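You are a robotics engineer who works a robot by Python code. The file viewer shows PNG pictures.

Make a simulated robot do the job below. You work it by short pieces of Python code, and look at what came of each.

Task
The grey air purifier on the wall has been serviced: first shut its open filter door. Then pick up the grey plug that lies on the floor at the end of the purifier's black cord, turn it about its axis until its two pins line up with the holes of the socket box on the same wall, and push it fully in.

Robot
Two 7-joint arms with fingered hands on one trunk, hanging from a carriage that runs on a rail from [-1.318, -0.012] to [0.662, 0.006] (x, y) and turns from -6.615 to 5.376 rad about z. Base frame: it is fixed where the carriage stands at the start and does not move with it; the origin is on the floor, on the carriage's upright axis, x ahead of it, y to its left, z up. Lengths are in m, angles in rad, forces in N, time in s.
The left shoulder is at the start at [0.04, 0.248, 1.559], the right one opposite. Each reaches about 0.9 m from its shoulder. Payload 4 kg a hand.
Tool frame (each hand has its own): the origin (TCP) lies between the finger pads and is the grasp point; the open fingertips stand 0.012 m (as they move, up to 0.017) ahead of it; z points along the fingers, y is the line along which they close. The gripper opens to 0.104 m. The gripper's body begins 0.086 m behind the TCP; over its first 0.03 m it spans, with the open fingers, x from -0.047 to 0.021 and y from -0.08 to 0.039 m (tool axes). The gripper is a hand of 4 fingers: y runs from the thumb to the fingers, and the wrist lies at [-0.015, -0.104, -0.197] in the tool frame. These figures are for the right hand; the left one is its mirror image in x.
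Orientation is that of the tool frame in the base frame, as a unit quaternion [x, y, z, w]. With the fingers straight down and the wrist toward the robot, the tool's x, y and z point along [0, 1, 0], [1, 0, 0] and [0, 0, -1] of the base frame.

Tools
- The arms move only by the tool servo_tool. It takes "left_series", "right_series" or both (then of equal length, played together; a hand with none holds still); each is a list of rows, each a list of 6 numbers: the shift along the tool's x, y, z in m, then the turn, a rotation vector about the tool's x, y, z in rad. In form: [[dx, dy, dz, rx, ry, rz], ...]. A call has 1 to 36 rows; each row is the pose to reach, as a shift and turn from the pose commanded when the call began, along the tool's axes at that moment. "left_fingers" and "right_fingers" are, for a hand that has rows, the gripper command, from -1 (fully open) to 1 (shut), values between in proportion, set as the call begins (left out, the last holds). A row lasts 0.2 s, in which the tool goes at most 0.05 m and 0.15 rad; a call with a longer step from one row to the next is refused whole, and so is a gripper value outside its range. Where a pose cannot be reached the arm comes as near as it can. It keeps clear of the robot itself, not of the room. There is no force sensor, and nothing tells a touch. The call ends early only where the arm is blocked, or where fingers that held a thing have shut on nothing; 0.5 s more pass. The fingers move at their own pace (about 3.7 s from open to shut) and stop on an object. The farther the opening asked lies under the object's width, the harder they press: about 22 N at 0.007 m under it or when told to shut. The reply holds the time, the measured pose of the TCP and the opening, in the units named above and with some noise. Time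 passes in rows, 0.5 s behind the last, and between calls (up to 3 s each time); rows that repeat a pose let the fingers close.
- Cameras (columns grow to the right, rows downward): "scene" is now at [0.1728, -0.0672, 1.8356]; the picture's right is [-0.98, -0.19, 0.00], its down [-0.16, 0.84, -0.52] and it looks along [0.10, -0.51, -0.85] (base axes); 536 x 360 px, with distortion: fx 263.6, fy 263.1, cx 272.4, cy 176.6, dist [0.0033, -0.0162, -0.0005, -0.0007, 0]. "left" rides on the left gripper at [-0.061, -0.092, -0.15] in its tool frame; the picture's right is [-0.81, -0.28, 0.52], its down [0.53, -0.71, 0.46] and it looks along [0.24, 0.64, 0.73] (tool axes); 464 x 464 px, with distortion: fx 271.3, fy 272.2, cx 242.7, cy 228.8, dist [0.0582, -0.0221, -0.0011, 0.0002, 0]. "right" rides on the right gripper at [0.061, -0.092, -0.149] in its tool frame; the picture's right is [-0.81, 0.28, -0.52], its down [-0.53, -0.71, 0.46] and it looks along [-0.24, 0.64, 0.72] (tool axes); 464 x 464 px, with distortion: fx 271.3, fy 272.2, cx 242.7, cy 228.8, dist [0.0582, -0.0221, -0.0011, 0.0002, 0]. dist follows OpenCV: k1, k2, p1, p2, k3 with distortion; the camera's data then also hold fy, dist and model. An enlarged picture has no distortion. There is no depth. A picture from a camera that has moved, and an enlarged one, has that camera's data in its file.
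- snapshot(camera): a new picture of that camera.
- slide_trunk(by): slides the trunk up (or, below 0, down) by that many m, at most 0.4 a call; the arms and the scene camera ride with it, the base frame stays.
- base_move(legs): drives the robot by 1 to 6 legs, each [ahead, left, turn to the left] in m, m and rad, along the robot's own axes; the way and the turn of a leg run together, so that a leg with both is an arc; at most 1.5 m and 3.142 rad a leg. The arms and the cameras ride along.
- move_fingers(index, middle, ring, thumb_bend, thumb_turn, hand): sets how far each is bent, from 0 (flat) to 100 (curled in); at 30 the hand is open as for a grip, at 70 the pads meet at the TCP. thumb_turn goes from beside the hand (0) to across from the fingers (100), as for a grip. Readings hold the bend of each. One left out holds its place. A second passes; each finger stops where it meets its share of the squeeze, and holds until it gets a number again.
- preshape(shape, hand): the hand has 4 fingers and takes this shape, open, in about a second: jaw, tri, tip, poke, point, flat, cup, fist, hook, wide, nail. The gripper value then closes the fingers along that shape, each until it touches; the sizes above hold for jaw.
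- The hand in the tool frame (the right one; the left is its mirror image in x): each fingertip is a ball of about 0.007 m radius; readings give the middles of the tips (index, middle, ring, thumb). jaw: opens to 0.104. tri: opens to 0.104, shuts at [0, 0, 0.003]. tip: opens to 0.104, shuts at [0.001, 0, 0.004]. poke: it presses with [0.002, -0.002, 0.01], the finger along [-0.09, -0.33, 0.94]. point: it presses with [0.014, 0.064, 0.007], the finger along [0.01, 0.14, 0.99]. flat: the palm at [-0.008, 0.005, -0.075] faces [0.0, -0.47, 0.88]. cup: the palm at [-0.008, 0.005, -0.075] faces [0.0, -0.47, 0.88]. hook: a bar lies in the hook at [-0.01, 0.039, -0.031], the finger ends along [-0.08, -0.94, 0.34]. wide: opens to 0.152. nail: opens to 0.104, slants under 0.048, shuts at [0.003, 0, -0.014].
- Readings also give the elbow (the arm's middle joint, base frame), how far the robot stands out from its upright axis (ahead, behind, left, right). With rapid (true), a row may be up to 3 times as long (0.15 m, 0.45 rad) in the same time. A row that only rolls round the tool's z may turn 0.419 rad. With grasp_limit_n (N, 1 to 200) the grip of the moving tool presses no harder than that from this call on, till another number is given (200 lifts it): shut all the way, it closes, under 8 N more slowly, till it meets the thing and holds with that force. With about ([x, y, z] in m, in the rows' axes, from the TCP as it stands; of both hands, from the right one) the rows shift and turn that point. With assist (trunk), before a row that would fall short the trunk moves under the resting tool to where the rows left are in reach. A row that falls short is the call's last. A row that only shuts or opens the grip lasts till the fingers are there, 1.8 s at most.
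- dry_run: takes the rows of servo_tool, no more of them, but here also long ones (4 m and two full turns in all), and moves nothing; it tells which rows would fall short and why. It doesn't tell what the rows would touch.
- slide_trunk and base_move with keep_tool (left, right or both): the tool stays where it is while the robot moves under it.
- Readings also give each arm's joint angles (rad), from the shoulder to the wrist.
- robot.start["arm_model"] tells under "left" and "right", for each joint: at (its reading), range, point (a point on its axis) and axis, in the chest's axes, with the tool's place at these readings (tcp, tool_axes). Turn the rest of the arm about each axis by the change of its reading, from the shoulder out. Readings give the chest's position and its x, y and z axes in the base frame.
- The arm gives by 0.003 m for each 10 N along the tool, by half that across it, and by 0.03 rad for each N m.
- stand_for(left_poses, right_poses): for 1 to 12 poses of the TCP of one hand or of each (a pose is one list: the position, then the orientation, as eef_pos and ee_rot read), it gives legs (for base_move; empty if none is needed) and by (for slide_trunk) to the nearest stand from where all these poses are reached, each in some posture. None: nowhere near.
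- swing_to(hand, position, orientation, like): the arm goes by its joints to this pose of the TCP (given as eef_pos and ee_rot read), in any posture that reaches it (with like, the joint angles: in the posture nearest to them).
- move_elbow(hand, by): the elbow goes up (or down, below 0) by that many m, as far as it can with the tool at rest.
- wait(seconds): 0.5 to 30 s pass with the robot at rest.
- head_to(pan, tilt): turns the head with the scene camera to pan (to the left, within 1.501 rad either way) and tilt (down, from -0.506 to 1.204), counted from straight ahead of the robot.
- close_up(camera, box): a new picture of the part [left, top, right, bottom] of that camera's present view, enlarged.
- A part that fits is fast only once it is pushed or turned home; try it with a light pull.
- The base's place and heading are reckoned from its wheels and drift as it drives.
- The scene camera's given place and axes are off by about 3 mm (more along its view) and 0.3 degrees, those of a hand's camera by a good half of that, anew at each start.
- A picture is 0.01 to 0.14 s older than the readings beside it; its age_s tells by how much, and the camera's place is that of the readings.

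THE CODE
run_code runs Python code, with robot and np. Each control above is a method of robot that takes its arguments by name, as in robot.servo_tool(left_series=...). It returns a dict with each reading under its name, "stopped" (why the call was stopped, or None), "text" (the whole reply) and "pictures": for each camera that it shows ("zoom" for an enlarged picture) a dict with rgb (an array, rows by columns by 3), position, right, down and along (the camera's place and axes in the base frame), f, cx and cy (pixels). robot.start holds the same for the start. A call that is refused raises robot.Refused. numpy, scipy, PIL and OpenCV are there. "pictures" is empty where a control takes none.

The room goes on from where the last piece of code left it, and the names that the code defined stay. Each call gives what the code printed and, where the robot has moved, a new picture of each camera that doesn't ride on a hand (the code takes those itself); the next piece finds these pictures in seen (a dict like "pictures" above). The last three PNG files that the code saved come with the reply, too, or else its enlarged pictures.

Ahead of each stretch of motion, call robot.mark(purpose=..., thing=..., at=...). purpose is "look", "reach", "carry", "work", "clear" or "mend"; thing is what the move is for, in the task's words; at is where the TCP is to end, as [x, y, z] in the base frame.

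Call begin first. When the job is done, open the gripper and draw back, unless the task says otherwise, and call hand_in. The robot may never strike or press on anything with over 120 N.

Request:
begin()

```text
The code runs in /workdir/runs/start0.
time_s: 0.0
left_eef_pos: [0.596, -0.0344, 1.5729]
left_ee_rot: [0.706, 0.708, 0.0, -0.001]
left_finger_gap: 0.1035
left_shape: jaw
left_bend: [30.0, 30.0, 30.0, 30.0, 97.0]
left_fingertips: [[-0.0059, 0.0583, 0.0028], [0.0117, 0.0587, 0.0035], [0.0276, 0.0602, -0.0002], [0.0002, -0.0586, 0.002]]
left_joint angles: [1.782, 0.176, -1.26, 1.351, 1.101, -1.682, 1.08]
left_elbow: [0.3534, 0.2779, 1.6372]
right_eef_pos: [0.3774, -0.512, 1.5675]
right_ee_rot: [0.707, 0.707, -0.001, -0.001]
right_finger_gap: 0.1038
right_shape: jaw
right_bend: [30.0, 30.0, 30.0, 30.0, 97.0]
right_fingertips: [[0.0064, 0.0578, 0.0039], [-0.0112, 0.0589, 0.0033], [-0.0282, 0.0585, -0.0002], [0.0004, -0.0586, 0.002]]
right_joint angles: [0.267, 1.178, 0.698, 2.0, 1.339, -1.974, 0.176]
right_elbow: [0.093, -0.5572, 1.46]
trunk travel left (down, up): [-0.681, 0.082]
robot x, y, heading: [-0.0008, 0.0004, -0.0]
stands out: [0.672, 0.094, 0.352, 0.623]
chest position: [-0.0007, -0.0001, 1.5581]
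chest axes: [[1.0, 0.0, 0.0], [0.0, 1.0, 0.0], [0.0, 0.0, 1.0]]
head pan, tilt: [-1.382, 1.021]
at 0 s; pictures: scene
```

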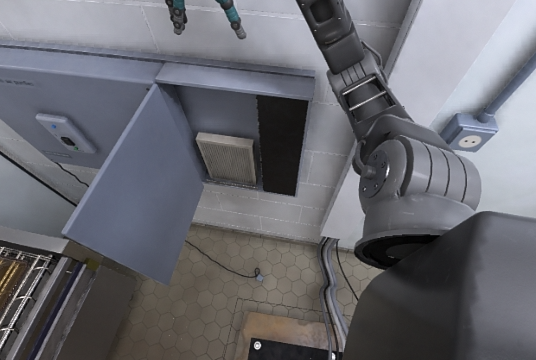

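```python
import json
def show(d):
    for k,v in d.items():
        if k in('pictures','text'): continue
        print(k, v)
show(robot.start)
for k,p in robot.start['pictures'].items():
    print(k,{a:b for a,b in p.items() if a!='rgb'})
from PIL import Image
def save(p,name,scale=1):
    im=Image.fromarray(np.asarray(p['rgb']).astype(np.uint8))
    if scale!=1: im=im.resize((int(im.width*scale),int(im.height*scale)),Image.LANCZOS)
    im.save(name)
S0=robot.snapshot(camera='scene')['pictures']['scene']
L0=robot.snapshot(camera='left')['pictures']['left']
R0=robot.snapshot(camera='right')['pictures']['right']
save(S0,'s0.png',2);save(L0,'l0.png',2);save(R0,'r0.png',2)
```

```text
stopped None
time_s 0.0
left_eef_pos [0.596, -0.0344, 1.5729]
left_ee_rot [0.706, 0.708, 0.0, -0.001]
left_finger_gap 0.1035
left_shape jaw
left_bend [30.0, 30.0, 30.0, 30.0, 97.0]
left_fingertips [[-0.0059, 0.0583, 0.0028], [0.0117, 0.0587, 0.0035], [0.0276, 0.0602, -0.0002], [0.0002, -0.0586, 0.002]]
left_joint angles [1.782, 0.176, -1.26, 1.351, 1.101, -1.682, 1.08]
left_elbow [0.3534, 0.2779, 1.6372]
right_eef_pos [0.3774, -0.512, 1.5675]
right_ee_rot [0.707, 0.707, -0.001, -0.001]
right_finger_gap 0.1038
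right_shape jaw
right_bend [30.0, 30.0, 30.0, 30.0, 97.0]
right_fingertips [[0.0064, 0.0578, 0.0039], [-0.0112, 0.0589, 0.0033], [-0.0282, 0.0585, -0.0002], [0.0004, -0.0586, 0.002]]
right_joint angles [0.267, 1.178, 0.698, 2.0, 1.339, -1.974, 0.176]
right_elbow [0.093, -0.5572, 1.46]
trunk travel left (down, up) [-0.681, 0.082]
robot x, y, heading [-0.0008, 0.0004, -0.0]
stands out [0.672, 0.094, 0.352, 0.623]
chest position [-0.0007, -0.0001, 1.5581]
chest axes [[1.0, 0.0, 0.0], [0.0, 1.0, 0.0], [0.0, 0.0, 1.0]]
head pan, tilt [-1.382, 1.021]
arm_model {'left': {'at': [1.78163, 0.17698, -1.25995, 1.35019, 1.10148, -1.6825, 1.08001], 'range': [[-1.15192, 2.96706], [-0.40143, 2.56563], [-2.56563, 2.56563], [0.03491, 2.51327], [-2.86234, 2.86234], [-2.00713, 2.00713], [-3.00197, 3.00197]], 'point': [[0.04, 0.1765, 0.0], [0.04, 0.2483, 0.0], [0.1337, 0.2654, 0.0201], [0.3554, 0.2766, 0.0772], [0.4183, 0.1896, 0.1228], [0.4919, -0.0198, 0.2116], [0.525, -0.0198, 0.1676]], 'axis': [[0.0, -1.0, 0.0], [-0.2093, 0.0, 0.9779], [-0.9626, -0.176, -0.206], [0.2519, -0.3011, -0.9197], [-0.3081, 0.876, -0.3712], [-0.7043, -0.4723, -0.53], [-0.6012, -0.0002, 0.7991]], 'slides': [False, False, False, False, False, False, False], 'tcp': [0.5962, -0.0348, 0.0142], 'tool_axes': [[-0.001, 1.0, -0.0005], [1.0, 0.001, -0.0008], [-0.0008, -0.0005, -1.0]]}, 'right': {'at': [0.26634, 1.17722, 0.69848, 2.00067, 1.33832, -1.97362, 0.17558], 'range': [[-1.15192, 2.96706], [-0.40143, 2.56563], [-2.56563, 2.56563], [0.03491, 2.51327], [-2.86234, 2.86234], [-2.00713, 2.00713], [-3.00197, 3.00197]], 'point': [[0.04, -0.1765, 0.0], [0.04, -0.2483, 0.0], [0.0498, -0.3382, -0.036], [0.0907, -0.5555, -0.0962], [0.1558, -0.5664, -0.0001], [0.2723, -0.528, 0.2051], [0.3054, -0.528, 0.1612]], 'axis': [[0.0,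 -1.0, 0.0], [-0.9648, 0.0, -0.2631], [0.1009, -0.9236, -0.3699], [-0.8065, -0.2936, 0.5131], [0.4875, 0.1608, 0.8582], [0.1397, -0.9846, 0.1051], [0.6018, 0.0002, -0.7987]], 'slides': [False, False, False, False, False, False, False], 'tcp': [0.3767, -0.513, 0.0078], 'tool_axes': [[-0.0002, 1.0, 0.0001], [1.0, 0.0002, 0.0], [0.0, 0.0001, -1.0]]}}
scene {'position': array([ 0.1728, -0.0672,  1.8356]), 'right': array([-0.9823, -0.1873,  0.    ]), 'down': array([-0.1596,  0.8371, -0.5232]), 'along': array([ 0.098 , -0.5139, -0.8522]), 'f': 263.6, 'cx': 272.4, 'cy': 176.6, 'fy': 263.1, 'dist': array([ 0.0033, -0.0162, -0.0005, -0.0007,  0.    ]), 'model': 'radial', 'age_s': 0.021}
right {'position': array([ 0.2843, -0.4514,  1.7167]), 'right': array([ 0.2755, -0.811 ,  0.5161]), 'down': array([-0.7133, -0.5324, -0.4558]), 'along': array([ 0.6444, -0.2426, -0.7252]), 'f': 271.3, 'cx': 242.7, 'cy': 228.8, 'fy': 272.2, 'dist': array([ 0.0582, -0.0221, -0.0011,  0.0002,  0.    ]), 'model': 'radial', 'age_s': 0.046}
left {'position': array([ 0.5045, -0.0957,  1.7221]), 'right': array([-0.2735, -0.8111, -0.5171]), 'down': array([-0.7143,  0.5312, -0.4556]), 'along': array([ 0.6442,  0.2447, -0.7246]), 'f': 271.3, 'cx': 242.7, 'cy': 228.8, 'fy': 272.2, 'dist': array([ 0.0582, -0.0221, -0.0011,  0.0002,  0.    ]), 'model': 'radial', 'age_s': 0.021}
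at 0 s; pictures: s0.png, l0.png, r0.png
```

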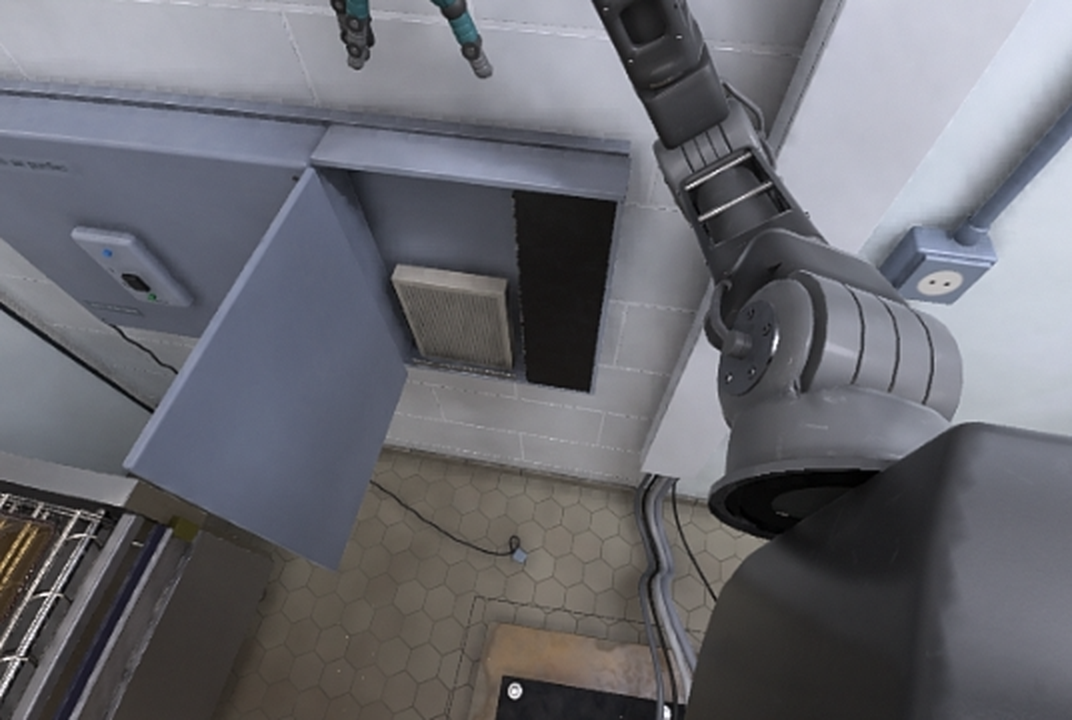

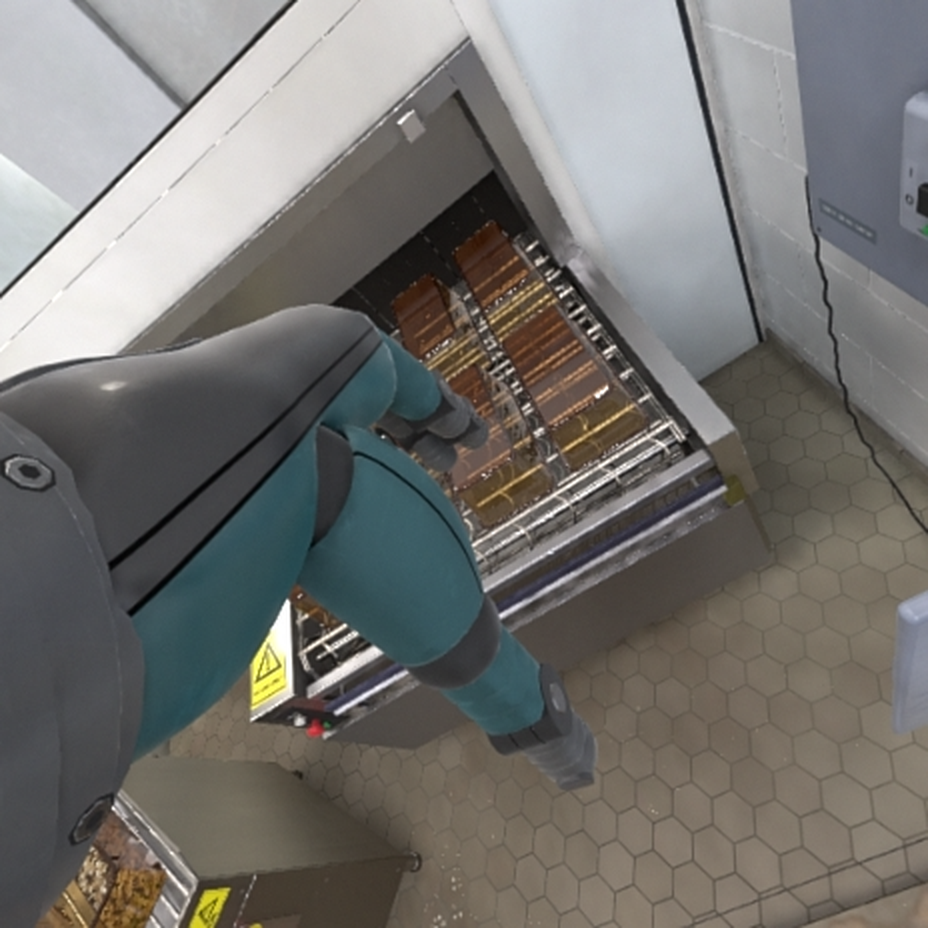

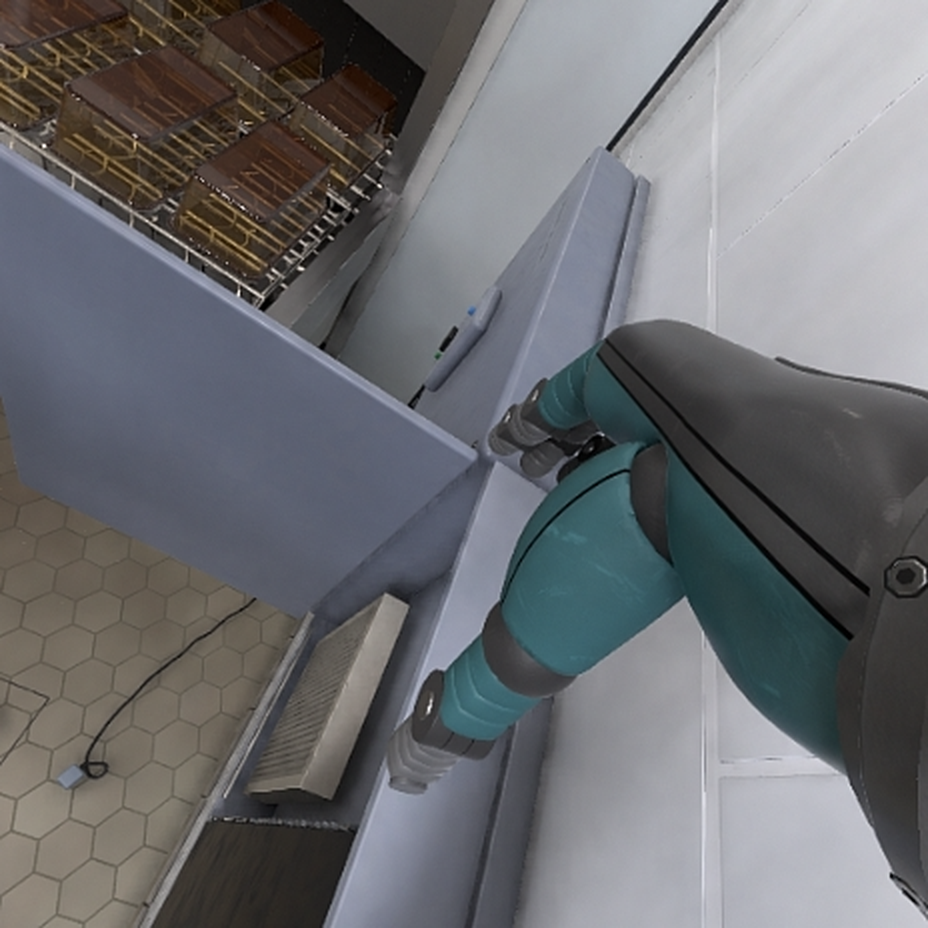

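```python
import cv2
from scipy.spatial.transform import Rotation as Rot
def Kof(p): return np.array([[p['f'],0,p['cx']],[0,p.get('fy',p['f']),p['cy']],[0,0,1.]])
def Dof(p): 
    d=p.get('dist',None)
    return np.zeros(5) if d is None else np.array(d,float)
def Rof(p): return np.array([p['right'],p['down'],p['along']]).T
def ray(p,u,v):
    n=cv2.undistortPoints(np.array([[[u,v]]],float),Kof(p),Dof(p))[0,0]
    d=Rof(p)@np.array([n[0],n[1],1.]); return np.array(p['position'],float),d/np.linalg.norm(d)
def proj(p,X):
    X=np.atleast_2d(np.array(X,float)); c=(X-p['position'])@Rof(p)
    return cv2.projectPoints(c,np.zeros(3),np.zeros(3),Kof(p),Dof(p))[0][:,0]
def tri(*obs):
    A=np.zeros((3,3));b=np.zeros(3);rs=[]
    for p,u,v in obs:
        o,d=ray(p,u,v);M=np.eye(3)-np.outer(d,d);A+=M;b+=M@o;rs.append((o,M))
    X=np.linalg.solve(A,b)
    return X.round(4),[round(float(np.linalg.norm(M@(X-o))),4) for o,M in rs]
def onplane(p,u,v,ax,val):
    o,d=ray(p,u,v);return (o+d*(val-o[ax])/d[ax]).round(4)
print('plug',tri((S0,518/2,556/2),(R0,70/2,777/2)), onplane(S0,259,278,2,0.01))
print('hinge top',tri((S0,312/2,167/2),(R0,478/2,457/2)))
print('hinge bot',tri((S0,407/2,372/2),(R0,305/2,617/2)))
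print('door free bottom',tri((S0,335/2,571/2),(R0,20/2,480/2)))
print('door free top',tri((S0,126/2,466/2),(L0,903/2,606/2)))
def zoom(cam,box,name=None):
    z=robot.close_up(camera=cam,box=box)['pictures']['zoom']
    if name: save(z,name)
    return z
Z1=zoom('scene',[229,255,289,295],'z1.png')
Z2=zoom('scene',[425,100,515,160],'z2.png')
Z3=zoom('right',[10,355,80,425],'z3.png')
print({a:b for a,b in Z1.items() if a!='rgb'},Z1['rgb'].shape,Z3['rgb'].shape)
```

```text
plug (array([ 0.3248, -0.3821,  0.0056]), [0.0022, 0.0022]) [ 0.3223 -0.3819  0.01  ]
hinge top (array([ 0.5678, -0.554 ,  1.3903]), [0.002, 0.002])
hinge bot (array([ 0.5743, -0.5623,  0.8444]), [0.0042, 0.0042])
door free bottom (array([ 0.5628, -0.1514,  0.8586]), [0.0034, 0.0034])
door free top (array([ 0.5739, -0.1558,  1.3787]), [0.0015, 0.0015])
{'position': array([ 0.1728, -0.0672,  1.8356]), 'right': array([-0.9823, -0.1873,  0.    ]), 'down': array([-0.1596,  0.8371, -0.5232]), 'along': array([ 0.098 , -0.5139, -0.8522]), 'f': 2346.5, 'cx': 386.9, 'cy': -699.4, 'age_s': 0.021} (357, 536, 3) (464, 464, 3)
at 0 s; pictures: z1.png, z2.png, z3.png
```

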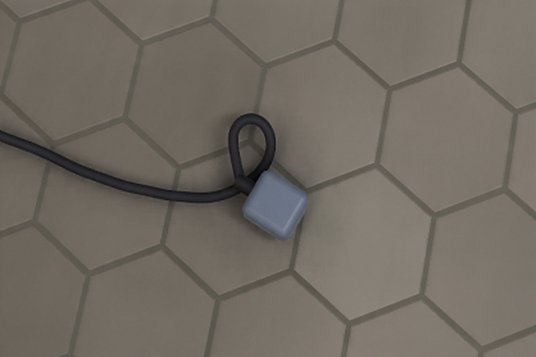

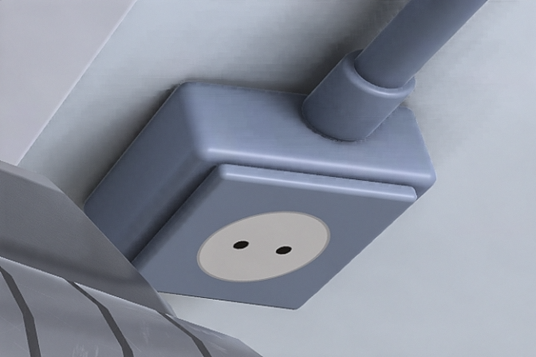

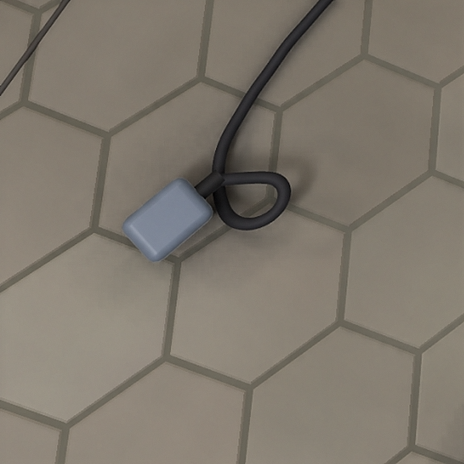

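```python
Z1=zoom('scene',[247,266,273,284]);save(Z1,'z1.png',2)
Z3=zoom('right',[24,372,58,402]);save(Z3,'z3.png',2)
print(proj(L0,[0.325,-0.382,0.01]))
```

```text
[[552.81784856 429.89115161]]
at 0 s; pictures: z1.png, z3.png
```

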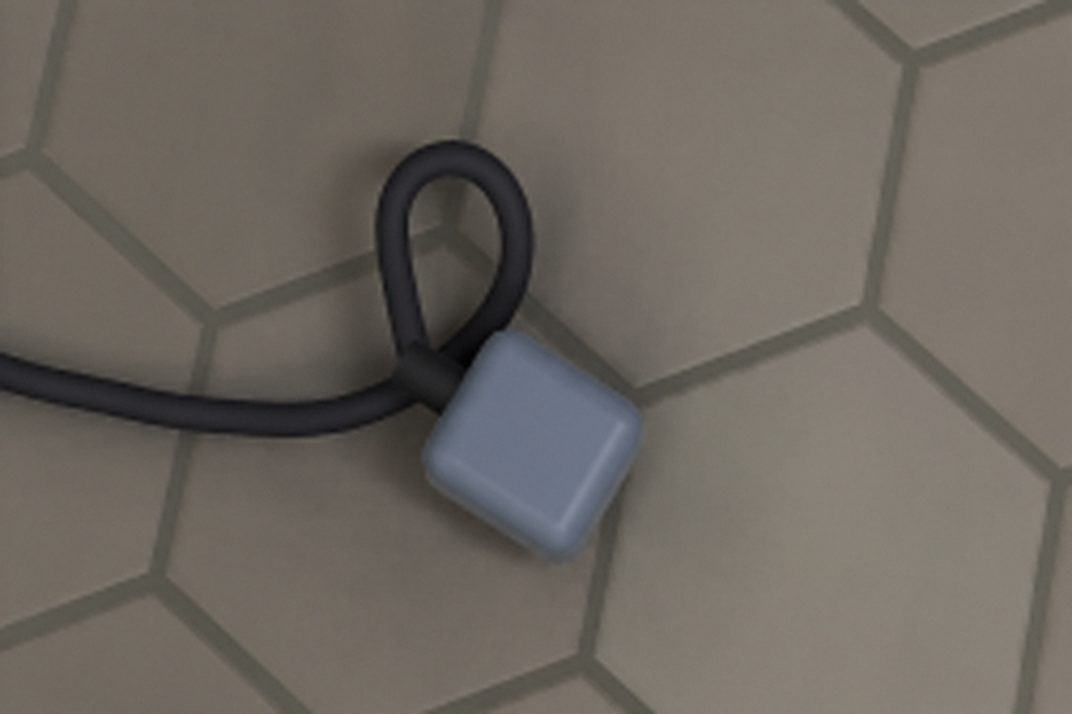

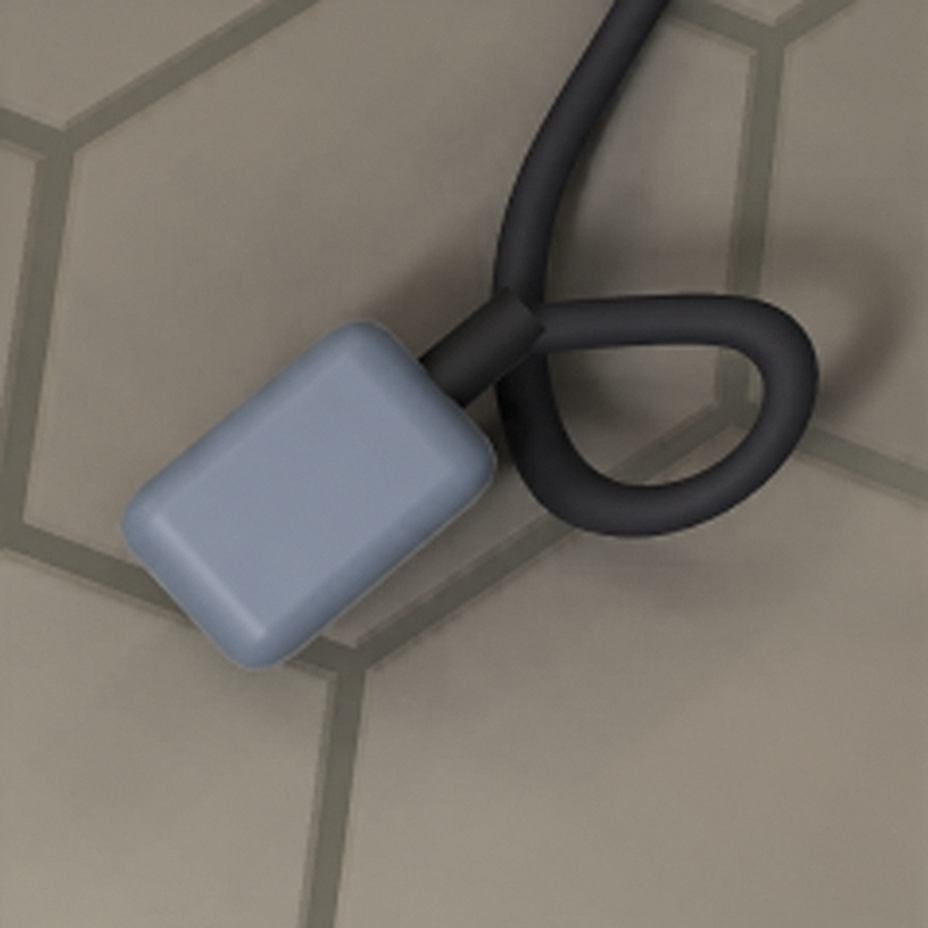

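```python
print({a:b for a,b in Z1.items() if a!='rgb'},Z1['rgb'].shape);print({a:b for a,b in Z3.items() if a!='rgb'},Z3['rgb'].shape)
pairs={'A':((513,348),(462,455)),'B':((622,422),(259,637)),'C':((559,523),(158,520)),'D':((448,453),(352,350)),'relief end':((408,364),(526,310))}
for k,(a,b) in pairs.items(): print(k,tri((Z1,a[0]/2,a[1]/2),(Z3,b[0]/2,b[1]/2)))
print('tile',tri((Z1,213/2,322/2),(Z3,770/2,37/2)), onplane(Z1,213/2,322/2,2,0),onplane(Z3,770/2,37/2,2,0))
print('tile',tri((Z1,585/2,660/2),(Z3,12/2,535/2)), onplane(Z1,585/2,660/2,2,0),onplane(Z3,12/2,535/2,2,0))
print('tile',tri((Z1,160/2,577/2),(Z3,58/2,143/2)), onplane(Z1,160/2,577/2,2,0),onplane(Z3,58/2,143/2,2,0))
Za=zoom('scene',[120,40,340,220]);save(Za,'za.png',2)
Zb=zoom('scene',[30,180,200,300]);save(Zb,'zb.png',2)
Zc=zoom('scene',[200,220,410,360]);save(Zc,'zc.png',2)
```

```text
{'position': array([ 0.1728, -0.0672,  1.8356]), 'right': array([-0.9823, -0.1873,  0.    ]), 'down': array([-0.1596,  0.8371, -0.5232]), 'along': array([ 0.098 , -0.5139, -0.8522]), 'f': 3888.6, 'cx': 450.4, 'cy': -1276.3, 'age_s': 0.021} (357, 536, 3)
{'position': array([ 0.2843, -0.4514,  1.7167]), 'right': array([ 0.2755, -0.811 ,  0.5161]), 'down': array([-0.7133, -0.5324, -0.4558]), 'along': array([ 0.6444, -0.2426, -0.7252]), 'f': 3843.5, 'cx': 3001.9, 'cy': -1936.6, 'age_s': 0.046} (464, 464, 3)
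A (array([ 0.3324, -0.4   ,  0.0144]), [0.0077, 0.0077])
B (array([ 0.3034, -0.3896,  0.0134]), [0.0058, 0.0058])
C (array([ 0.3125, -0.3664,  0.013 ]), [0.0056, 0.0056])
D (array([ 0.3408, -0.376 ,  0.0129]), [0.0065, 0.0065])
relief end (array([ 0.3546, -0.3946,  0.0026]), [0.0064, 0.0064])
tile (array([ 0.4036, -0.4011, -0.0296]), [0.0063, 0.0063]) [ 0.3938 -0.3971  0.    ] [ 0.4076 -0.4005  0.    ]
tile (array([ 0.3045, -0.3467, -0.0339]), [0.0059, 0.0059]) [ 0.2964 -0.343   0.    ] [ 0.3098 -0.3473  0.    ]
tile (array([ 0.3637, -0.3244,  0.144 ]), [0.0124, 0.0124]) [ 0.3928 -0.3422  0.    ] [ 0.3582 -0.3172  0.    ]
at 0 s; pictures: za.png, zb.png, zc.png
```

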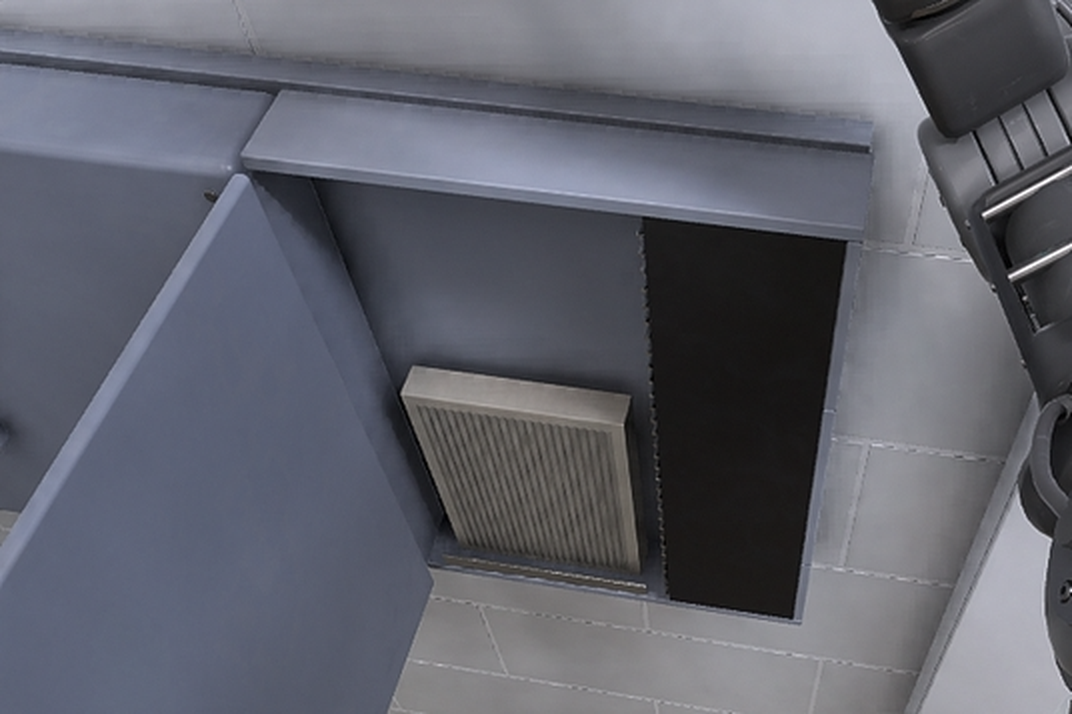

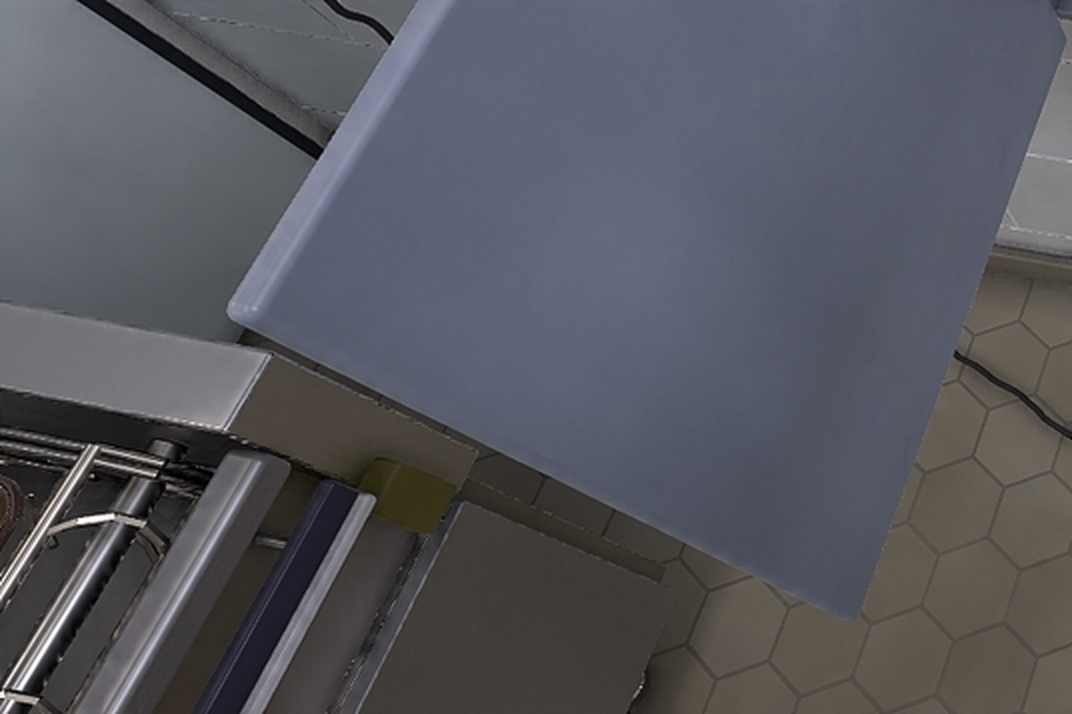

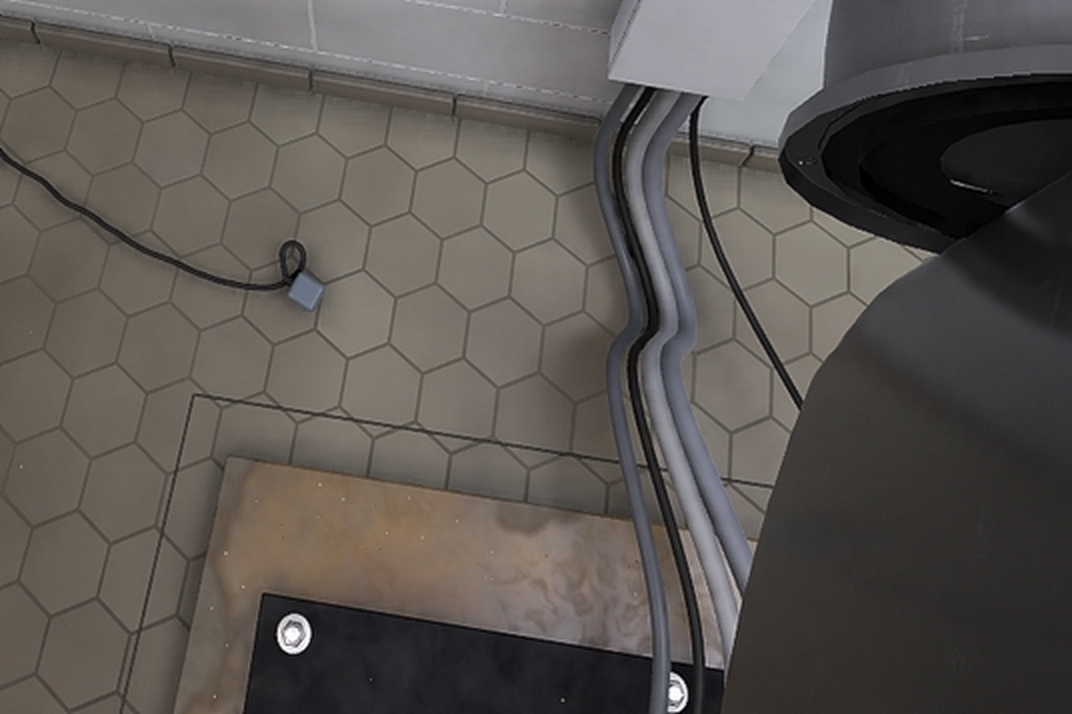

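```python
Z2=zoom('scene',[425,100,515,160])
robot.mark(purpose='look',thing='filter door and floor',at=[0.596,-0.034,1.573])
r=robot.head_to(pan=-0.45,tilt=1.1)
show(r); print(r['pictures'].keys())
S1=robot.snapshot(camera='scene')['pictures']['scene']; save(S1,'s1.png',2)
print({a:b for a,b in S1.items() if a!='rgb'})
```

```text
stopped None
time_s 1.6
left_eef_pos [0.5961, -0.0344, 1.5729]
left_ee_rot [0.706, 0.708, 0.0, -0.001]
left_finger_gap 0.1035
left_shape jaw
left_bend [30.0, 30.0, 30.0, 30.0, 97.0]
left_fingertips [[-0.0059, 0.0583, 0.0028], [0.0117, 0.0587, 0.0035], [0.0276, 0.0602, -0.0002], [0.0002, -0.0586, 0.002]]
left_joint angles [1.782, 0.176, -1.26, 1.351, 1.101, -1.682, 1.08]
left_elbow [0.3534, 0.2779, 1.6372]
right_eef_pos [0.3774, -0.512, 1.5675]
right_ee_rot [0.707, 0.707, -0.001, -0.001]
right_finger_gap 0.1038
right_shape jaw
right_bend [30.0, 30.0, 30.0, 30.0, 97.0]
right_fingertips [[0.0064, 0.0578, 0.0039], [-0.0112, 0.0589, 0.0033], [-0.0282, 0.0585, -0.0002], [0.0004, -0.0586, 0.002]]
right_joint angles [0.267, 1.178, 0.698, 2.0, 1.339, -1.974, 0.176]
right_elbow [0.093, -0.5572, 1.46]
trunk travel left (down, up) [-0.681, 0.082]
robot x, y, heading [-0.0008, 0.0004, -0.0]
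stands out [0.672, 0.094, 0.352, 0.623]
chest position [-0.0007, -0.0001, 1.5581]
chest axes [[1.0, 0.0, 0.0], [0.0, 1.0, 0.0], [0.0, 0.0, 1.0]]
head pan, tilt [-0.452, 1.1]
dict_keys([])
{'position': array([ 0.2167, -0.0275,  1.8304]), 'right': array([-0.4367, -0.8996,  0.    ]), 'down': array([-0.8018,  0.3892, -0.4534]), 'along': array([ 0.4079, -0.198 , -0.8913]), 'f': 263.6, 'cx': 272.4, 'cy': 176.6, 'fy': 263.1, 'dist': array([ 0.0033, -0.0162, -0.0005, -0.0007,  0.    ]), 'model': 'radial', 'age_s': 0.039}
at 2 s; pictures: scene, s1.png
```

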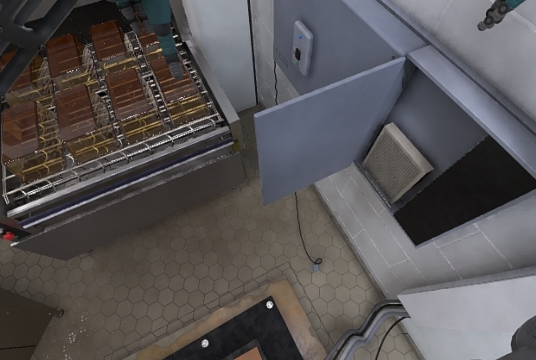

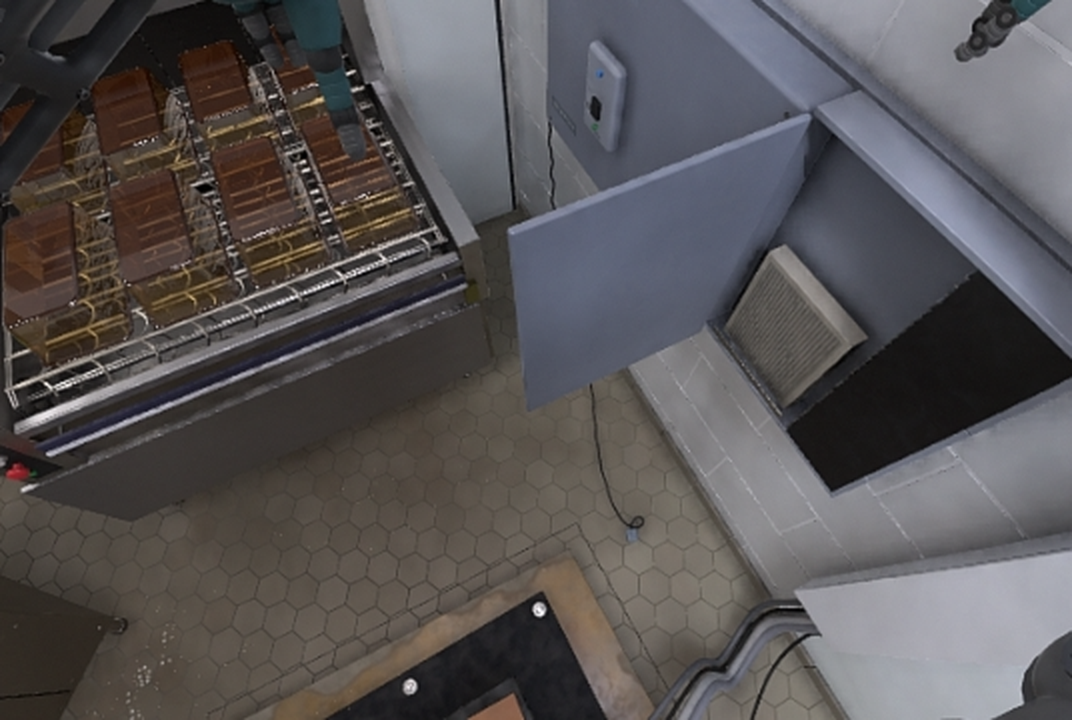

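```python
print('rust corner',onplane(S1,570/2,556/2,2,0), onplane(S0,497/2,625/2,2,0))
print('black corner',onplane(S1,553/2,590/2,2,0.03), onplane(S0,502/2,675/2,2,0.03))
print('orange corner',[onplane(S1,512/2,680/2,2,z) for z in (0.03,0.1,0.3)])
print('wall foot',onplane(S1,628/2,370/2,2,0.08),onplane(S1,760/2,600/2,2,0.0),onplane(S0,385/2,450/2,2,0),onplane(S0,635/2,494/2,2,0))
print('conveyor foot',onplane(S1,492/2,362/2,2,0.05),onplane(S1,130/2,520/2,2,0.05))
print('conveyor top corner',tri((S1,478/2,240/2),(L0,738/2,431/2),(S0,138/2,480/2)))
print('conveyor yellow',tri((S1,472/2,292/2),(L0,735/2,490/2),(S0,185/2,528/2)))
print('conveyor foot',tri((S1,492/2,362/2),(L0,776/2,562/2)))
print('hinge top',tri((S1,808/2,116/2),(S0,312/2,167/2),(R0,478/2,457/2)))
print('door free top',tri((S1,510/2,231/2),(S0,126/2,466/2),(L0,903/2,606/2)))
print('box top hinge side',tri((S1,817/2,107/2),(S0,312/2,158/2),(R0,495/2,462/2)))
for z in (1.39,1.40):
  print('box top front right',onplane(S0,627/2,195/2,2,z),'back',onplane(S0,629/2,153/2,2,z),onplane(S0,629/2,141/2,2,z))
print('box bottom front right',onplane(S0,593/2,393/2,1,-0.565),onplane(S1,833/2,494/2,1,-0.565))
print('cord exit',onplane(S1,550/2,122/2,1,-0.6),onplane(L0,807/2,180/2,1,-0.6))
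print('panel',tri((S1,600/2,75/2),(S0,107/2,254/2),(R0,471/2,312/2)))
print('duct corner',[onplane(S0,642/2,472/2,1,y) for y in (-0.55,-0.6,-0.65)],[onplane(S1,797/2,590/2,1,y) for y in (-0.55,-0.6,-0.65)])
for y in (-0.58,-0.6,-0.62,-0.64): print('socket',y,onplane(Z2,241,244.5,1,y),onplane(Z2,284,250,1,y))
Za=zoom('scene',[296,250,336,277]);save(Za,'za.png',2)
Zb=zoom('scene',[150,270,400,360]);save(Zb,'zb.png',2)
Zc=zoom('left',[404,280,464,380]);save(Zc,'zc.png',2)
```

```text
rust corner [ 0.3503 -0.1838  0.    ] [ 0.3435 -0.172   0.    ]
black corner [ 0.2824 -0.0881  0.03  ] [ 0.2957 -0.0453  0.03  ]
orange corner [array([0.1185, 0.126 , 0.03  ]), array([0.1223, 0.12  , 0.1   ]), array([0.1333, 0.103 , 0.3   ])]
wall foot [ 0.8222 -0.6605  0.08  ] [-0.0284 -0.6626  0.    ] [ 0.8815 -0.654   0.    ] [-0.0361 -0.6626  0.    ]
conveyor foot [ 1.0847 -0.2284  0.05  ] [1.0714 1.0678 0.05  ]
conveyor top corner (array([ 1.0586, -0.2488,  0.7786]), [0.001, 0.0013, 0.0023])
conveyor yellow (array([ 1.0681, -0.2046,  0.5563]), [0.0039, 0.0009, 0.0048])
conveyor foot (array([ 1.0291, -0.2148,  0.1642]), [0.0007, 0.0007])
hinge top (array([ 0.5682, -0.5541,  1.3907]), [0.0012, 0.0026, 0.0014])
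door free top (array([ 0.5734, -0.1566,  1.3799]), [0.002, 0.0025, 0.0006])
box top hinge side (array([ 0.5726, -0.5685,  1.3938]), [0.0025, 0.0028, 0.0003])
box top front right [ 0.1682 -0.5767  1.39  ] back [ 0.174  -0.6553  1.39  ] [ 0.1765 -0.6795  1.39  ]
box top front right [ 0.1683 -0.5653  1.4   ] back [ 0.174  -0.6421  1.4   ] [ 0.1764 -0.6658  1.4   ]
box bottom front right [ 0.1686 -0.565   0.8864] [ 0.174  -0.565   0.9022]
cord exit [ 1.3614 -0.6     0.7817] [ 1.3761 -0.6     0.8956]
panel (array([ 0.9977, -0.5195,  1.1822]), [0.0029, 0.0039, 0.0015])
duct corner [array([ 0.0126, -0.55  ,  0.5319]), array([-0.004 , -0.6   ,  0.3969]), array([-0.0206, -0.65  ,  0.2619])] [array([ 0.0283, -0.55  ,  0.5693]), array([ 0.0103, -0.6   ,  0.4486]), array([-0.0077, -0.65  ,  0.3279])]
socket -0.58 [-0.2331 -0.58    1.3122] [-0.2509 -0.58    1.3125]
socket -0.6 [-0.249  -0.6     1.2918] [-0.2674 -0.6     1.2921]
socket -0.62 [-0.2648 -0.62    1.2714] [-0.2839 -0.62    1.2717]
socket -0.64 [-0.2806 -0.64    1.2509] [-0.3005 -0.64    1.2513]
at 2 s; pictures: za.png, zb.png, zc.png
```

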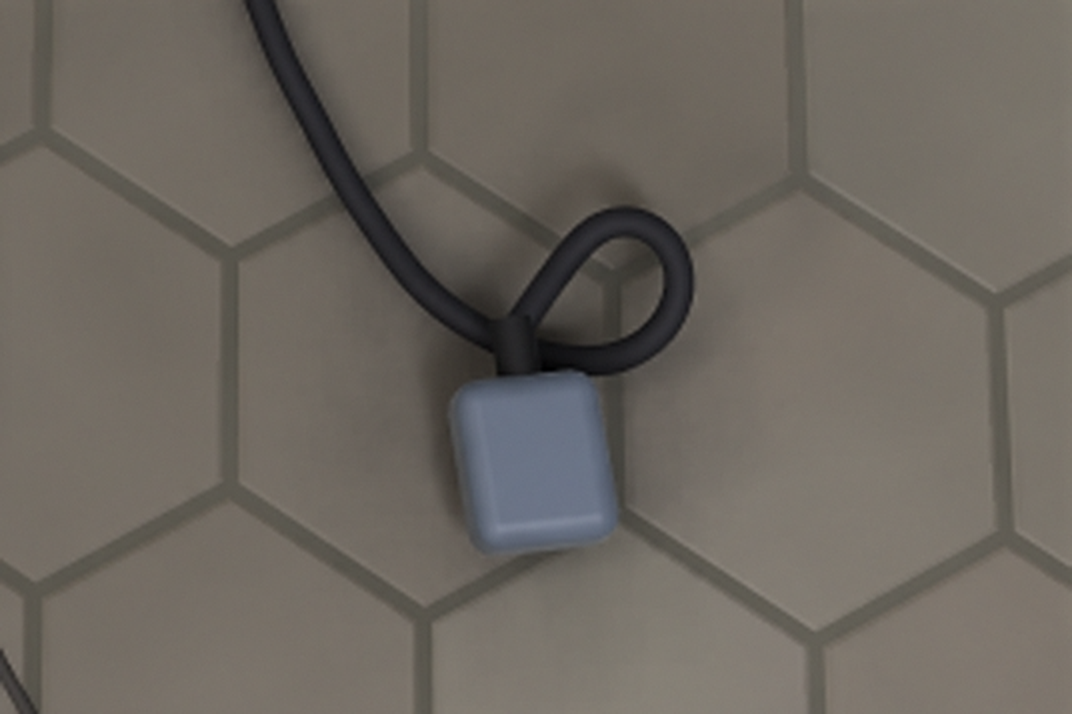

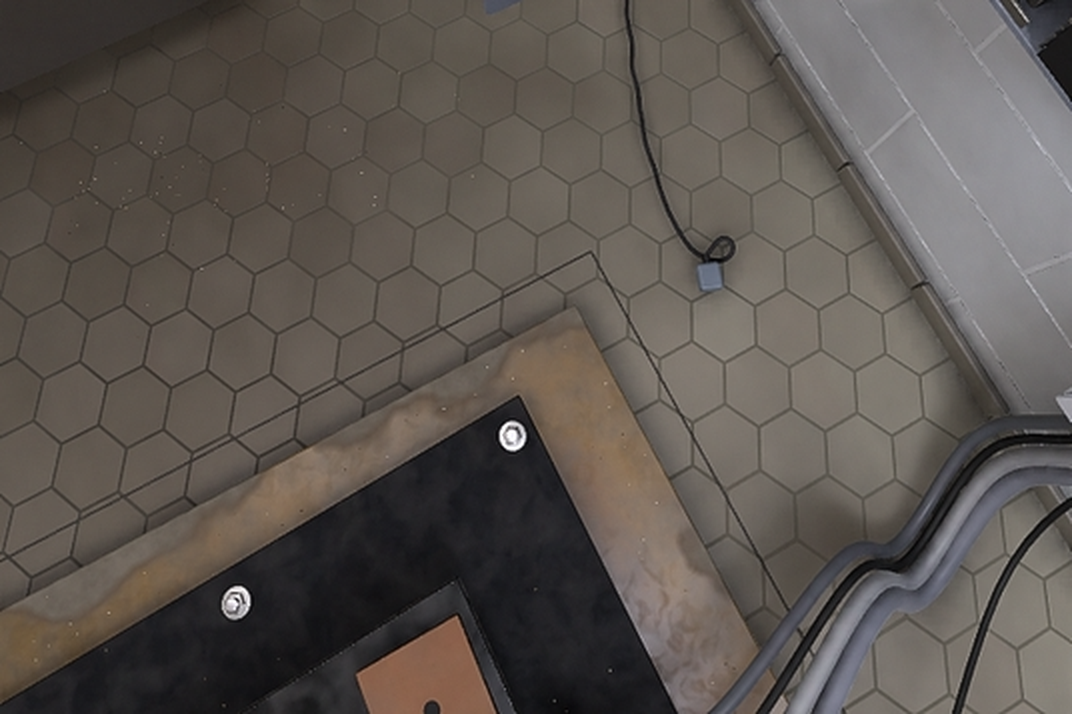

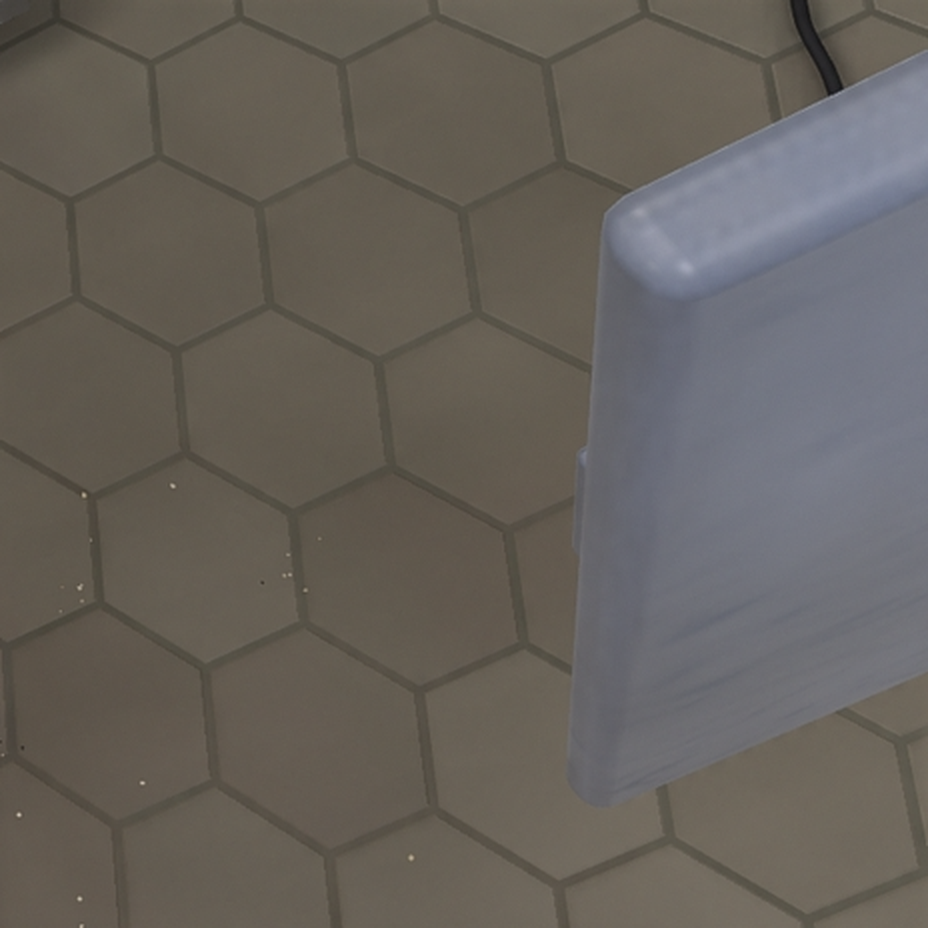

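```python
b=onplane(S0,822/2,2/2,1,-0.675); print('duct back edge',b, onplane(S0,841/2,2/2,0,b[0]))
b=onplane(S1,1070/2,533/2,1,-0.675); print('duct back edge',b, onplane(S1,1070/2,548/2,0,b[0]))
b=onplane(Z2,183,83,1,-0.675); print('socket box back corner',b, onplane(Z2,203,155,2,b[2]), onplane(Z2,412,110,1,-0.675), onplane(Z2,84,207,1,-0.675))
AM=robot.start['arm_model']
from scipy.optimize import least_squares
def fk(hand,q):
    m=AM[hand];R=np.eye(3);t=np.zeros(3);pts=[]
    for i in range(7):
        p=np.array(m['point'][i]);a=np.array(m['axis'][i]);a=a/np.linalg.norm(a)
        pts.append(R@p+t)
        Ri=Rot.from_rotvec(a*(q[i]-m['at'][i])).as_matrix()
        t=R@(p-Ri@p)+t;R=R@Ri
    return R@np.array(m['tcp'])+t, R@np.array(m['tool_axes']).T, np.array(pts)
def Rz(a): return Rot.from_euler('z',a).as_matrix()
def ik(hand,P,R,chest,head,q0,w=0.02):
    C=Rz(head);Pl=C.T@(np.array(P)-chest);Rl=C.T@R
    rg=np.array(AM[hand]['range']);q0=np.clip(q0,rg[:,0]+1e-3,rg[:,1]-1e-3)
    def f(q):
        p,r,_=fk(hand,q)
        return np.r_[(p-Pl)*5,Rot.from_matrix(r@Rl.T).as_rotvec(),w*(q-q0)]
    s=least_squares(f,q0,bounds=(rg[:,0],rg[:,1]))
    p,r,pts=fk(hand,s.x)
    return s.x,np.linalg.norm(p-Pl),np.linalg.norm(s.fun[3:6]),pts@C.T+chest
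def frame(z,y):
    z=np.array(z,float);z/=np.linalg.norm(z);y=np.array(y,float);y-=z*(y@z);y/=np.linalg.norm(y)
    return np.array([np.cross(y,z),y,z]).T
np.set_printoptions(precision=4,suppress=True,linewidth=160)
st=r
def pose(hand,s=None):
    s=s or st
    return np.array(s[hand+'_eef_pos']),Rot.from_quat(s[hand+'_ee_rot']).as_matrix()
chest=np.array(st['chest position'])
for hd in (-0.5,-0.7):
  for h in('left','right'):
    P,R=pose(h);q,e,er,pts=ik(h,P,R,chest,hd,np.array(st[h+'_joint angles']));print(hd,h,q,e,er,'elbow',pts[3],'wrist',pts[5])
    if h=='left': ql=q
  H=np.array([0.57,-0.555,0])
  for ph in (95,70,45,20,0):
    a=np.radians(ph);P=H+0.31*np.array([-np.cos(a),np.sin(a),0])+0.025*np.array([np.sin(a),np.cos(a),0])+[0,0,1.31]
    R=frame([-0.6,-0.7,-0.4],[0.75,-0.65,0])
    ql,e,er,pts=ik('left',P,R,chest,hd,ql);print(ph,P,ql,round(e,4),round(er,3),'elbow',pts[3],'wrist',pts[5])
```

```text
duct back edge [ 0.0098 -0.675   1.5765] [ 0.0098 -0.616   1.6032]
duct back edge [ 0.0072 -0.675   1.1348] [ 0.0072 -0.6228  1.1756]
socket box back corner [-0.2228 -0.675   1.315 ] [-0.224  -0.6291  1.315 ] [-0.3232 -0.675   1.3165] [-0.2239 -0.675   1.2265]
-0.5 left [ 1.745   0.8716 -1.1919  1.8538  1.1486 -1.9286  1.2854] 6.732280417759339e-05 0.0002968884283871171 elbow [0.4614 0.2925 1.6094] wrist [ 0.492  -0.0201  1.7704]
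-0.5 right [ 1.1546  0.5179 -0.2421  1.6471  0.9591 -1.971   0.0053] 0.00011169175442038909 0.0006345120422766913 elbow [ 0.0812 -0.5035  1.4699] wrist [ 0.2733 -0.527   1.765 ]
95 [ 0.6219 -0.2484  1.31  ] [ 0.7337  0.4406 -0.5611  1.2045  1.7122 -0.9005  0.2017] 0.0001 0.001 elbow [0.4063 0.2014 1.3524] wrist [ 0.6643 -0.0384  1.3749]
70 [ 0.4875 -0.2551  1.31  ] [ 0.4746  0.5429 -0.6081  1.7339  1.4208 -0.7263  0.5881] 0.0001 0.001 elbow [0.3614 0.2589 1.3145] wrist [ 0.5302 -0.0452  1.3745]
45 [ 0.3685 -0.3181  1.31  ] [ 0.3442  0.3289 -0.6808  1.9121  0.9121 -0.7513  0.9126] 0.0001 0.001 elbow [0.3075 0.213  1.2712] wrist [ 0.4112 -0.1081  1.3745]
20 [ 0.2872 -0.4255  1.31  ] [ 0.3623 -0.0096 -0.8051  1.7286  0.5641 -0.7568  1.0341] 0.0 0.0 elbow [0.2597 0.1118 1.2625] wrist [ 0.3298 -0.2155  1.3745]
0 [ 0.26 -0.53  1.31] [ 0.5038 -0.2842 -0.84    1.3314  0.4817 -0.6406  1.0355] 0.0001 0.0 elbow [0.2444 0.0202 1.3009] wrist [ 0.3025 -0.32    1.3746]
-0.7 left [ 1.7642  1.1683 -1.1691  2.0186  1.2037 -1.9974  1.3297] 8.826915056966733e-05 0.00037667361864189683 elbow [0.4882 0.2886 1.5994] wrist [ 0.492  -0.0201  1.7705]
-0.7 right [ 1.2622  0.2608 -0.3541  1.4359  0.8789 -1.8915 -0.0935] 0.0001347591616775077 0.0007310353517031673 elbow [ 0.0598 -0.4716  1.4895] wrist [ 0.2733 -0.5269  1.765 ]
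95 [ 0.6219 -0.2484  1.31  ] [ 0.5042  0.7278 -0.4182  1.4484  1.7889 -0.797   0.2784] 0.0001 0.002 elbow [0.4343 0.2282 1.3523] wrist [ 0.6644 -0.0385  1.375 ]
70 [ 0.4875 -0.2551  1.31  ] [ 0.246   0.7951 -0.4279  1.9161  1.4401 -0.5961  0.6818] 0.0001 0.001 elbow [0.3981 0.2798 1.3357] wrist [ 0.5302 -0.0452  1.3744]
45 [ 0.3685 -0.3181  1.31  ] [ 0.1593  0.4747 -0.4906  2.08    0.8335 -0.7243  1.0187] 0.0001 0.001 elbow [0.3334 0.2202 1.2709] wrist [ 0.4112 -0.1081  1.3745]
20 [ 0.2872 -0.4255  1.31  ] [ 0.2446  0.1069 -0.6533  1.8984  0.4654 -0.7842  1.1162] 0.0 0.0 elbow [0.2785 0.1104 1.2491] wrist [ 0.3298 -0.2155  1.3745]
0 [ 0.26 -0.53  1.31] [ 0.4137 -0.147  -0.7032  1.534   0.3605 -0.7017  1.1261] 0.0 0.0 elbow [0.2608 0.0164 1.2763] wrist [ 0.3025 -0.32    1.3746]
at 2 s; pictures: none, as the robot has not moved
```

```python
def brief(s,hands=('left','right')):
    print('stopped',s['stopped'],'t',s['time_s'],'base',s['robot x, y, heading'],'chest',s['chest position'],'out',s['stands out'])
    for h in hands: print(h,s[h+'_eef_pos'],s[h+'_ee_rot'],'gap',s[h+'_finger_gap'],'q',s[h+'_joint angles'],'elbow',s[h+'_elbow'],'bend',s[h+'_bend'])
def snap(c,name=None,sc=2):
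    p=robot.snapshot(camera=c)['pictures'][c]
    if name: save(p,name,sc)
    return p
robot.mark(purpose='reach',thing='filter door',at=[0.635,-0.25,1.31])
st=robot.base_move(legs=[[0,0,-0.65]],keep_tool='both'); brief(st); print(st['text'][:300])
S2=snap('scene','s2.png')
```

```text
stopped stopped in leg 1: the robot was blocked (the scanner: something stands in an arm's way); the commanded pose is now the measured one t 4.0 base [0.0006, 0.0006, -0.019] chest [-0.0007, -0.0001, 1.5581] out [0.673, 0.094, 0.362, 0.627]
left [0.5962, -0.0343, 1.573] [0.707, 0.708, 0.0, -0.001] gap 0.1035 q [1.777, 0.208, -1.257, 1.377, 1.098, -1.696, 1.091] elbow [0.3611, 0.2779, 1.6361] bend [30.0, 30.0, 30.0, 30.0, 97.0]
right [0.3778, -0.512, 1.5676] [0.708, 0.706, -0.001, -0.001] gap 0.1038 q [0.283, 1.206, 0.639, 1.99, 1.361, -1.929, 0.187] elbow [0.0815, -0.5591, 1.4705] bend [30.0, 30.0, 30.0, 30.0, 97.0]
time_s: 4.0
left_eef_pos: [0.5962, -0.0343, 1.573]
left_ee_rot: [0.707, 0.708, 0.0, -0.001]
left_finger_gap: 0.1035
left_shape: jaw
left_bend: [30.0, 30.0, 30.0, 30.0, 97.0]
left_fingertips: [[-0.0059, 0.0583, 0.0028], [0.0117, 0.0587, 0.0035], [0.0276, 0.0602, -0.0002], [0.0002, -0.0586, 0.002]]
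le
at 4 s; pictures: scene, s2.png
```

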